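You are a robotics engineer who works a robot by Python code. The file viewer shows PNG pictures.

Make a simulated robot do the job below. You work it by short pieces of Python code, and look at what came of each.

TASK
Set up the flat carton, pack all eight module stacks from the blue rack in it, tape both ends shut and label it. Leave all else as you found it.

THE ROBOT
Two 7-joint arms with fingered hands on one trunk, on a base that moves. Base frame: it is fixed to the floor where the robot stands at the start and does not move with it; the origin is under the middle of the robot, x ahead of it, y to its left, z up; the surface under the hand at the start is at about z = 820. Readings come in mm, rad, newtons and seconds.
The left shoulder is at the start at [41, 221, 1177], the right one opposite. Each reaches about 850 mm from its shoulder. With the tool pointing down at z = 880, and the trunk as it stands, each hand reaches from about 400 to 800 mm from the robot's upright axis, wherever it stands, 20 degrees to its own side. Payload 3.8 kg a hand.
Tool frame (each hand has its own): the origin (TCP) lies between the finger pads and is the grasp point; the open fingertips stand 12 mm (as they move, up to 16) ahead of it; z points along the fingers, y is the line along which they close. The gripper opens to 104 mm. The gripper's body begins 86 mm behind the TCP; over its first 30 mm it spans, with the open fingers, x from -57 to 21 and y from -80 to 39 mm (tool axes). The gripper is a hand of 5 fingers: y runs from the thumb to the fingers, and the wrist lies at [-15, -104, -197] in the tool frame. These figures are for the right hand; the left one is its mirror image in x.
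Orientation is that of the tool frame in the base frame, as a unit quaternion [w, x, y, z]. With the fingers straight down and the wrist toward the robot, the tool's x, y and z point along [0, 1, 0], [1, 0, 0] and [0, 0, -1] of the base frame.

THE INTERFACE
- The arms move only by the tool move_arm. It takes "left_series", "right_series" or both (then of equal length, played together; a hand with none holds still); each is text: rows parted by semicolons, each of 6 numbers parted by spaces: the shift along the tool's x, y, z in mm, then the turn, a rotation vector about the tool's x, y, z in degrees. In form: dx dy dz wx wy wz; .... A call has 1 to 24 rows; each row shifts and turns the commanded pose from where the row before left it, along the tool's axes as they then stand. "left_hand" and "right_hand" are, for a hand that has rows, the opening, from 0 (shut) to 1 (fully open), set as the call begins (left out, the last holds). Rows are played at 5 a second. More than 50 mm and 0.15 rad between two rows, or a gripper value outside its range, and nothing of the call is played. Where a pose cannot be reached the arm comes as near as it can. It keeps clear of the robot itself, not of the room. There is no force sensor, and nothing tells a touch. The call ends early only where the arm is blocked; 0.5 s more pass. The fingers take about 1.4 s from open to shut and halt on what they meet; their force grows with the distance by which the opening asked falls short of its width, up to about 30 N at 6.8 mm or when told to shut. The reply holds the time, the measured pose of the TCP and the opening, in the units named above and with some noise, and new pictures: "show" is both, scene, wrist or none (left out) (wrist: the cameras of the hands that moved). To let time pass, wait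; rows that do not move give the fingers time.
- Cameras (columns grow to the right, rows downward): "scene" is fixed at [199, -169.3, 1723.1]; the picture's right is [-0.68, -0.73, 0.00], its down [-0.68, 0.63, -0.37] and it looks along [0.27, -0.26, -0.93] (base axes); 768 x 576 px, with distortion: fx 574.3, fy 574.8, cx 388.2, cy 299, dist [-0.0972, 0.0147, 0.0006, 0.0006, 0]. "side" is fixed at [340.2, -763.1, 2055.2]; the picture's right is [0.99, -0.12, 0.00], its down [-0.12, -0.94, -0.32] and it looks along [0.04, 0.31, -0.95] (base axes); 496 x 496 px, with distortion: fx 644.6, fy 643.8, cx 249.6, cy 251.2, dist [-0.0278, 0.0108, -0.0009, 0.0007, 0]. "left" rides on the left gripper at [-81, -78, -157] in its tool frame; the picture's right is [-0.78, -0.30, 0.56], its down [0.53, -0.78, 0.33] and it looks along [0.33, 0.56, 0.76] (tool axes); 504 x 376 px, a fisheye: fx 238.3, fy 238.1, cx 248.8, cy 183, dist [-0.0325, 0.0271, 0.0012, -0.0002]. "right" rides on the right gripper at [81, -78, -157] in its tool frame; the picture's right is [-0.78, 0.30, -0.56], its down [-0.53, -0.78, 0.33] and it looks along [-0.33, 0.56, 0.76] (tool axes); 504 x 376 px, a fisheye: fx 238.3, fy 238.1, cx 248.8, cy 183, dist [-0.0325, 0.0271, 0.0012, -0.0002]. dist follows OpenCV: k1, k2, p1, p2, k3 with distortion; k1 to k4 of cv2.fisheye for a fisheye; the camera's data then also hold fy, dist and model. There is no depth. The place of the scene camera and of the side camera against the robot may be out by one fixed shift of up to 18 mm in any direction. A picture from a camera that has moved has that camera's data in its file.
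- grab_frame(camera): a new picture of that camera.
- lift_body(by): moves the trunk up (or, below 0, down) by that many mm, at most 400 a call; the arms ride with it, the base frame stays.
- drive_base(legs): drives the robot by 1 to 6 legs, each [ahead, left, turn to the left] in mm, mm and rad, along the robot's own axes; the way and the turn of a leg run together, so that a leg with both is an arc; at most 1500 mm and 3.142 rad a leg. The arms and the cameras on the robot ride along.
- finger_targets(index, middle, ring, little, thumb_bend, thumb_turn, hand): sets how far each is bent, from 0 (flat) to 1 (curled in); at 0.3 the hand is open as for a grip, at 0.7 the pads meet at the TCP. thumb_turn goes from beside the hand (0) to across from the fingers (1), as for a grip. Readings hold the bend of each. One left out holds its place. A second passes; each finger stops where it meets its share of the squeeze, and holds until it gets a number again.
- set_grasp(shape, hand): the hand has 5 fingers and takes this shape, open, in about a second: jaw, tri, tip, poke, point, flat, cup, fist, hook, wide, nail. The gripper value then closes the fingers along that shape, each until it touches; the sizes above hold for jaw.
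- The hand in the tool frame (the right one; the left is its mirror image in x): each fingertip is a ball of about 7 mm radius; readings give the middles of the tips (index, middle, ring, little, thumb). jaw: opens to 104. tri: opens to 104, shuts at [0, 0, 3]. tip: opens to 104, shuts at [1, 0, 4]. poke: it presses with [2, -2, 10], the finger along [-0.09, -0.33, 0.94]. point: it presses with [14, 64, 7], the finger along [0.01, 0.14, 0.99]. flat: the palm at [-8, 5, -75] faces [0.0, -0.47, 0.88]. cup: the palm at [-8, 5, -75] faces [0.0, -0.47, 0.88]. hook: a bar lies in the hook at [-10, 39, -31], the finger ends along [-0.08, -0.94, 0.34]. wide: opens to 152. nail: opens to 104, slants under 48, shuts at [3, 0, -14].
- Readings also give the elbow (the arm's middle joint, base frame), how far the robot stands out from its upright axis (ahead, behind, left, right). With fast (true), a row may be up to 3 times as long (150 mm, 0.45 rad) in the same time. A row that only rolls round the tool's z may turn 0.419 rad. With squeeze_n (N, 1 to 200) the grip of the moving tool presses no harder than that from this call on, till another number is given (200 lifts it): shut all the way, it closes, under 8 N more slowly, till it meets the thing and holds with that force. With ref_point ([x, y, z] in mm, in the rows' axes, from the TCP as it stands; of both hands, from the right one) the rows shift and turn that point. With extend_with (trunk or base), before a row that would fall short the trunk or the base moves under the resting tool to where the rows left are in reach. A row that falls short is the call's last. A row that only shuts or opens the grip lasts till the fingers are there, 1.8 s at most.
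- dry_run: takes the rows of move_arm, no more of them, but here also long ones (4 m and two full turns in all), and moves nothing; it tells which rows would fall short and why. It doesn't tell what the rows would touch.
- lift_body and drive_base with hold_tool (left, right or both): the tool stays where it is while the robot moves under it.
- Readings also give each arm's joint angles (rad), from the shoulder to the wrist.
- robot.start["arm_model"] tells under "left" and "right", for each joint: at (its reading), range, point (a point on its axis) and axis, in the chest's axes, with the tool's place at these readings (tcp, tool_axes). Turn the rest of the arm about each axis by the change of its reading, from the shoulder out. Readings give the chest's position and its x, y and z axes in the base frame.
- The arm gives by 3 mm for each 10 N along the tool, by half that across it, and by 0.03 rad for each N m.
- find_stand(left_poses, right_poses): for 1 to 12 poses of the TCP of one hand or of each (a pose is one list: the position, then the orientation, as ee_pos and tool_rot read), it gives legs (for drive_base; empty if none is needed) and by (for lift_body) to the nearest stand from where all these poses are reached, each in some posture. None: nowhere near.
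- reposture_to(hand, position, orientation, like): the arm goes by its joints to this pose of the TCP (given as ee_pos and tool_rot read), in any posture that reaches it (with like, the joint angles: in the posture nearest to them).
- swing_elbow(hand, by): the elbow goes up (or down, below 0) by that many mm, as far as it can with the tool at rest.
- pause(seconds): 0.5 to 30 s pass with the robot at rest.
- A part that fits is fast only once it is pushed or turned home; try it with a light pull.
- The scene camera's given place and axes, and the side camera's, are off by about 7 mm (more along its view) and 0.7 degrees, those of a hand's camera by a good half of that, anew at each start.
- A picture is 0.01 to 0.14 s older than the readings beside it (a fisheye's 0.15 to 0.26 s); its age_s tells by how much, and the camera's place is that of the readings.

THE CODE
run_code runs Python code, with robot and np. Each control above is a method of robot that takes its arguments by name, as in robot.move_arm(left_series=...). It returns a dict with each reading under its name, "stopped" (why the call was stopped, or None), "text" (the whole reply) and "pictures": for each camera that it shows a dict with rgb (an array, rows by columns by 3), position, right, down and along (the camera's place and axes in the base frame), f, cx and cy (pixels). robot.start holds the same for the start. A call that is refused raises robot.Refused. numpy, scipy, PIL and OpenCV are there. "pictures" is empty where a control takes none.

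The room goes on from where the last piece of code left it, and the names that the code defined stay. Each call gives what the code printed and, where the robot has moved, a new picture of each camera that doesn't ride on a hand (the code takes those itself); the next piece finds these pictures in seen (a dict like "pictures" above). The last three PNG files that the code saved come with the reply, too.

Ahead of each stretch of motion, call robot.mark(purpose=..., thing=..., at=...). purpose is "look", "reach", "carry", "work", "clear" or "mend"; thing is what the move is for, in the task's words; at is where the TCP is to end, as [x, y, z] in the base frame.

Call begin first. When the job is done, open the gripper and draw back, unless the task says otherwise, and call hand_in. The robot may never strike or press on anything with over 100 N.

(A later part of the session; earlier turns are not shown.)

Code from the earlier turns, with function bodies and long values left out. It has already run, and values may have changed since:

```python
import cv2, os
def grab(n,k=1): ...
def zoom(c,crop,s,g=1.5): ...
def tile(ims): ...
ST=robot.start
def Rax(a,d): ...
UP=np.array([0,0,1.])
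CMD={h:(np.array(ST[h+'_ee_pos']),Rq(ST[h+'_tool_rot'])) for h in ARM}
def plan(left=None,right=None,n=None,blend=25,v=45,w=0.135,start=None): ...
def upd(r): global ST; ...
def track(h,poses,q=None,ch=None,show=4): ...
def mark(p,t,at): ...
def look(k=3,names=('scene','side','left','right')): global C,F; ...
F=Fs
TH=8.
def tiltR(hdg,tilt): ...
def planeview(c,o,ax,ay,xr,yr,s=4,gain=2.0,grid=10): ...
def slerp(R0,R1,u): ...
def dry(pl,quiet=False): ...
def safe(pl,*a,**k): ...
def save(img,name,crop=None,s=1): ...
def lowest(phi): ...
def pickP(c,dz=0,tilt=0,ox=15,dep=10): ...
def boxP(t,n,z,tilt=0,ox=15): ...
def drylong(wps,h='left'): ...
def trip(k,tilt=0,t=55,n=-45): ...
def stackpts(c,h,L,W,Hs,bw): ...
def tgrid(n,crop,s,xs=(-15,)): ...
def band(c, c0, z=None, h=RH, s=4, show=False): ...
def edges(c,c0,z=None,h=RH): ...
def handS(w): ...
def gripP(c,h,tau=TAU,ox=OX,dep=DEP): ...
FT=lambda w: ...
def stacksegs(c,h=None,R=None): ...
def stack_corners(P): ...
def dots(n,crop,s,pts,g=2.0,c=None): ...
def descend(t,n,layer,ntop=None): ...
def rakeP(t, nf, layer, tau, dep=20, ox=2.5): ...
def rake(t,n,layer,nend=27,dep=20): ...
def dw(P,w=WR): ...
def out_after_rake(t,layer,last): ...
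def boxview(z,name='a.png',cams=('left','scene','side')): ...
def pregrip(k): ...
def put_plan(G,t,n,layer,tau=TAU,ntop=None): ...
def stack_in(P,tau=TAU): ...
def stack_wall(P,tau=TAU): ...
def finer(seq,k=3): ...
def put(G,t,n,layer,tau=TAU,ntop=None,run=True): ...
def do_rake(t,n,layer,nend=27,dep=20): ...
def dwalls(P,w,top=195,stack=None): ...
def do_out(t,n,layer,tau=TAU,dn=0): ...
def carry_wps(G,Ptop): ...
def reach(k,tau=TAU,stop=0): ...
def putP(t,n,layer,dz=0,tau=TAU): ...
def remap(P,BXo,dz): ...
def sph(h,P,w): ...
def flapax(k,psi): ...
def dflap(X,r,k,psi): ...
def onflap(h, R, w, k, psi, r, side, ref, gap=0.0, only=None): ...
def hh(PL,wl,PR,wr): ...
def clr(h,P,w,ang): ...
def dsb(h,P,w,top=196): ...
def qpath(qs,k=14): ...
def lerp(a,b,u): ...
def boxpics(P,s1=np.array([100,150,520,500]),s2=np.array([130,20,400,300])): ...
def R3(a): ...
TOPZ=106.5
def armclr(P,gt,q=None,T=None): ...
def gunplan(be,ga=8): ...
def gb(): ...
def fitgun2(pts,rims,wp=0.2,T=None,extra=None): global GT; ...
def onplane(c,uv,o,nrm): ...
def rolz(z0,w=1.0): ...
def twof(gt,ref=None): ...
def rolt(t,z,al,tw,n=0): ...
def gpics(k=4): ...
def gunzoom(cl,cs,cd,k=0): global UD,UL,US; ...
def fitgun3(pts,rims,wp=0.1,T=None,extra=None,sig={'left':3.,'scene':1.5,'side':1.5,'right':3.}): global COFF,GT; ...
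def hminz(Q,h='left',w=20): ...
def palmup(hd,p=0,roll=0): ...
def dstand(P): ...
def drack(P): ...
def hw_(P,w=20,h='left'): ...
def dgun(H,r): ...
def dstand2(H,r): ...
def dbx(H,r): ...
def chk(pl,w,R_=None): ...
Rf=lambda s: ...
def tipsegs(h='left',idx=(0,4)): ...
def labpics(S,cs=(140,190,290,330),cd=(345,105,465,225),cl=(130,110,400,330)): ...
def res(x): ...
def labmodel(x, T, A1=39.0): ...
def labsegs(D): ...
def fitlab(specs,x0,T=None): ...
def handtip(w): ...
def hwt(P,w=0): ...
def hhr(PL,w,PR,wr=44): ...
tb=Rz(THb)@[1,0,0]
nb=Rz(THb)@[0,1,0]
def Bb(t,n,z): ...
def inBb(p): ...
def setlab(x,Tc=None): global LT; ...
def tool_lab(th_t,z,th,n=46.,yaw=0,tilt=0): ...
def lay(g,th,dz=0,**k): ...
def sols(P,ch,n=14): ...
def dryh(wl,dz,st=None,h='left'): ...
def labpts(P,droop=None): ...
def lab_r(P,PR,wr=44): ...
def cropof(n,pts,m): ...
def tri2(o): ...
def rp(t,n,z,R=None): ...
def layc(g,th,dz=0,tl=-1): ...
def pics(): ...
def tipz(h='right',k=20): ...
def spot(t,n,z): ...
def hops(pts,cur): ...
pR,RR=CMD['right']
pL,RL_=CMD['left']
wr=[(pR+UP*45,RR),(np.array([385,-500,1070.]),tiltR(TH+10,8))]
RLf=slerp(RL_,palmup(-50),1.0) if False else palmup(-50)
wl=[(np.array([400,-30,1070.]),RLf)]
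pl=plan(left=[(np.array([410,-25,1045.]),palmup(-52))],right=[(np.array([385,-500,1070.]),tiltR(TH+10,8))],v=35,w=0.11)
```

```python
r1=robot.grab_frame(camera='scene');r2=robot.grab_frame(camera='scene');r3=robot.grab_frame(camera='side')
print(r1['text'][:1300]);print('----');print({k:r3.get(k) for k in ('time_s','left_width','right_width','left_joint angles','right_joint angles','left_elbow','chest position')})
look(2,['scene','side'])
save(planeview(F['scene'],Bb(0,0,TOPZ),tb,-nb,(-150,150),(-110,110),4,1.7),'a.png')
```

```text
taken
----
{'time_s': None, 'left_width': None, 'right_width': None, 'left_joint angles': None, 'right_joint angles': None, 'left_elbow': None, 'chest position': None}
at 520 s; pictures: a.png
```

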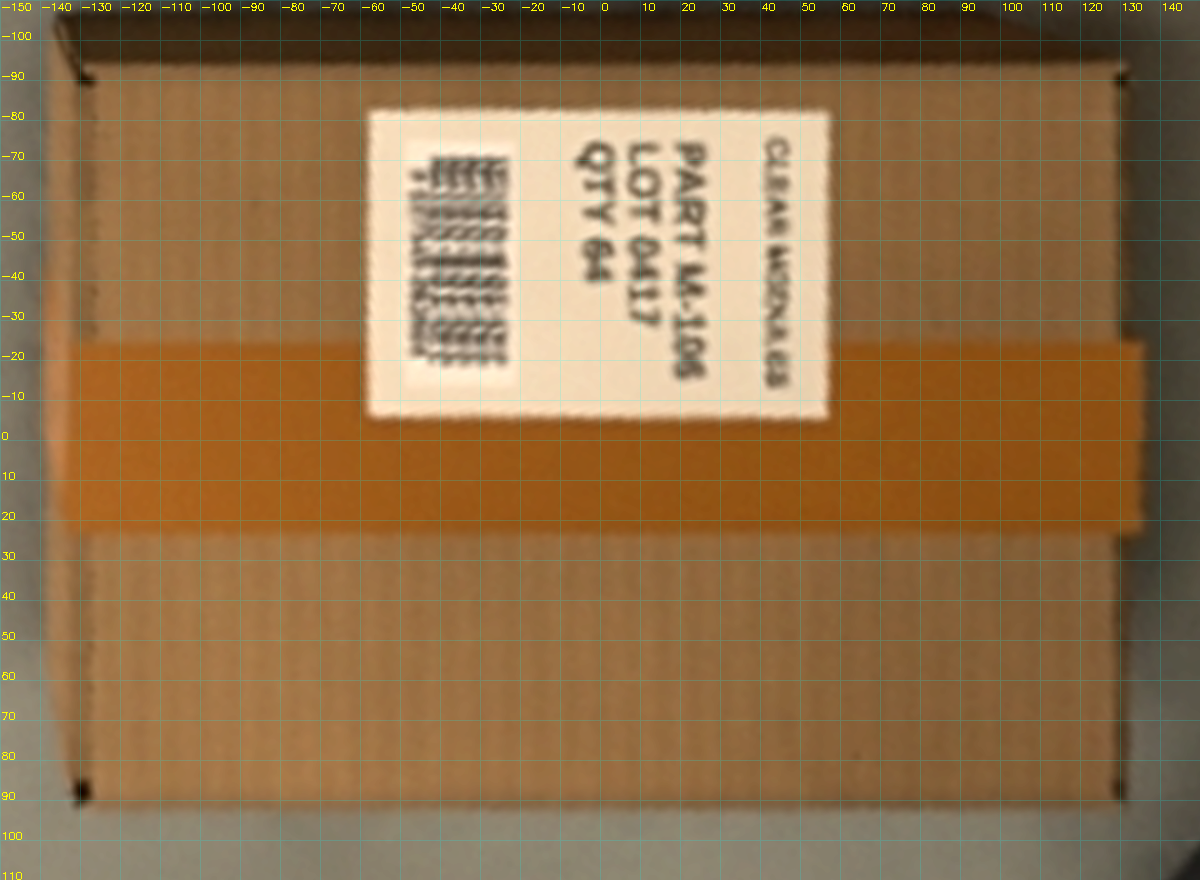

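```python
keys=('time_s','left_ee_pos','left_width','left_bend','left_joint angles','left_elbow','right_ee_pos','right_width','right_bend','right_joint angles','chest position')
r=upd(robot.pause(seconds=0.5));print({k:r.get(k) for k in keys})
A={n:grab(n,1)['rgb'].astype(float) for n in('scene','side')};Bq={n:grab(n,1)['rgb'].astype(float) for n in('scene','side')}
d=[np.clip(cv2.GaussianBlur(np.abs(A[n]/A[n].mean()-Bq[n]/Bq[n].mean()).sum(2)*A[n].mean(),(0,0),1.0)*6,0,255).astype('u1') for n in A]
save(tile([np.dstack([x]*3) for x in d]),'a.png')
print([x.max() for x in d])
```

```text
{'time_s': 522.5, 'left_ee_pos': [408.7, -24.6, 1046.9], 'left_width': 94.7, 'left_bend': [0.33, 0.93, 0.95, 0.96, 0.34, 0.97], 'left_joint angles': [-0.665, 0.447, 0.239, 2.323, 0.951, -0.848, 2.574], 'left_elbow': [-21.5, 265.0, 1144.8], 'right_ee_pos': [384.9, -499.6, 1070.9], 'right_width': 98.8, 'right_bend': [0.3, 0.3, 0.3, 0.34, 0.33, 0.97], 'right_joint angles': [1.709, 0.929, -2.004, 1.52, 1.981, -0.817, -0.644], 'chest position': [-48.4, -102.2, 1366.7]}
[np.uint8(72), np.uint8(45)]
at 525 s; pictures: scene, side, a.png
```

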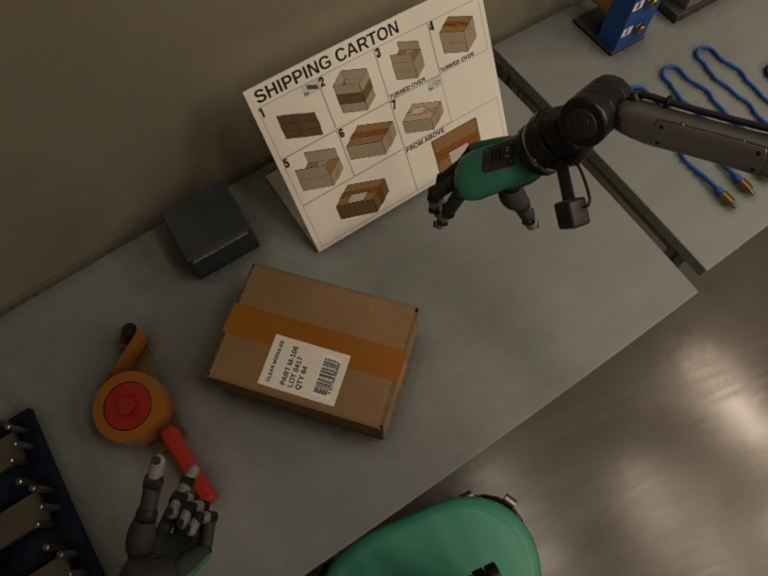

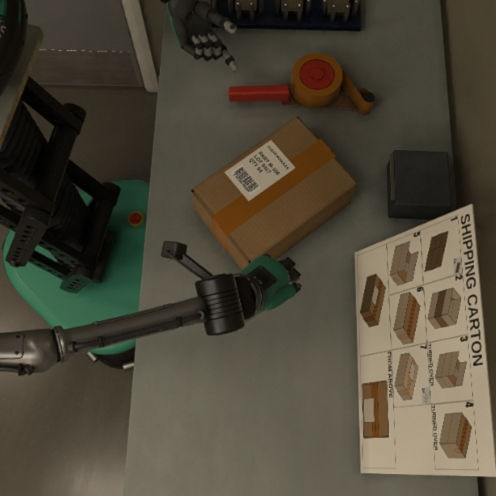

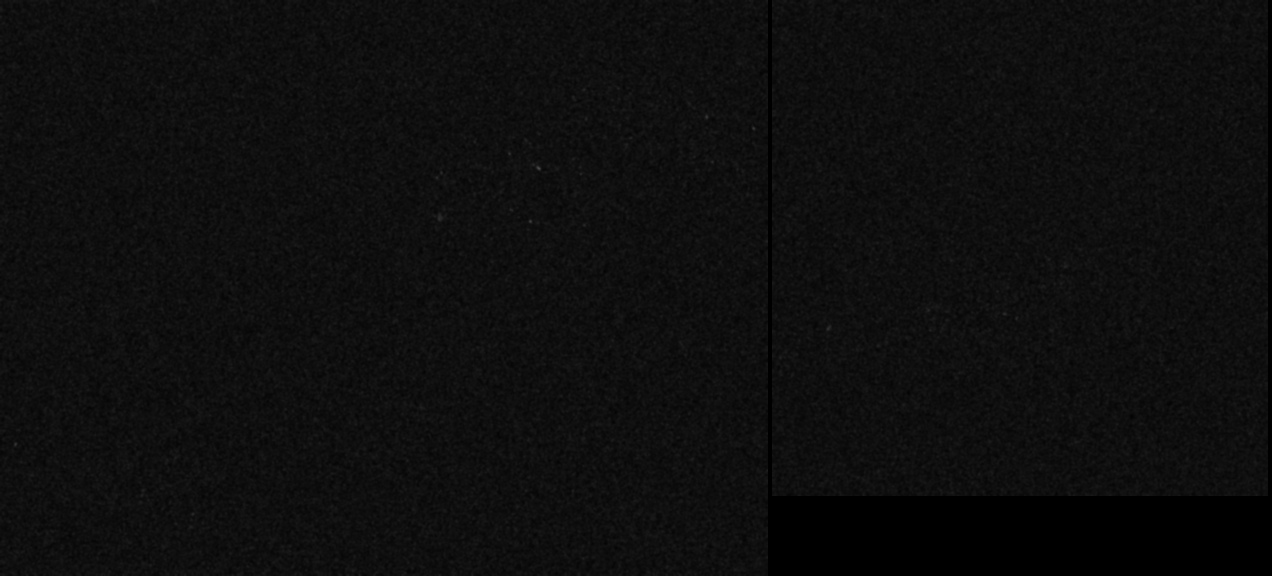

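Request:
hand_in()

```text
Handed in.
```

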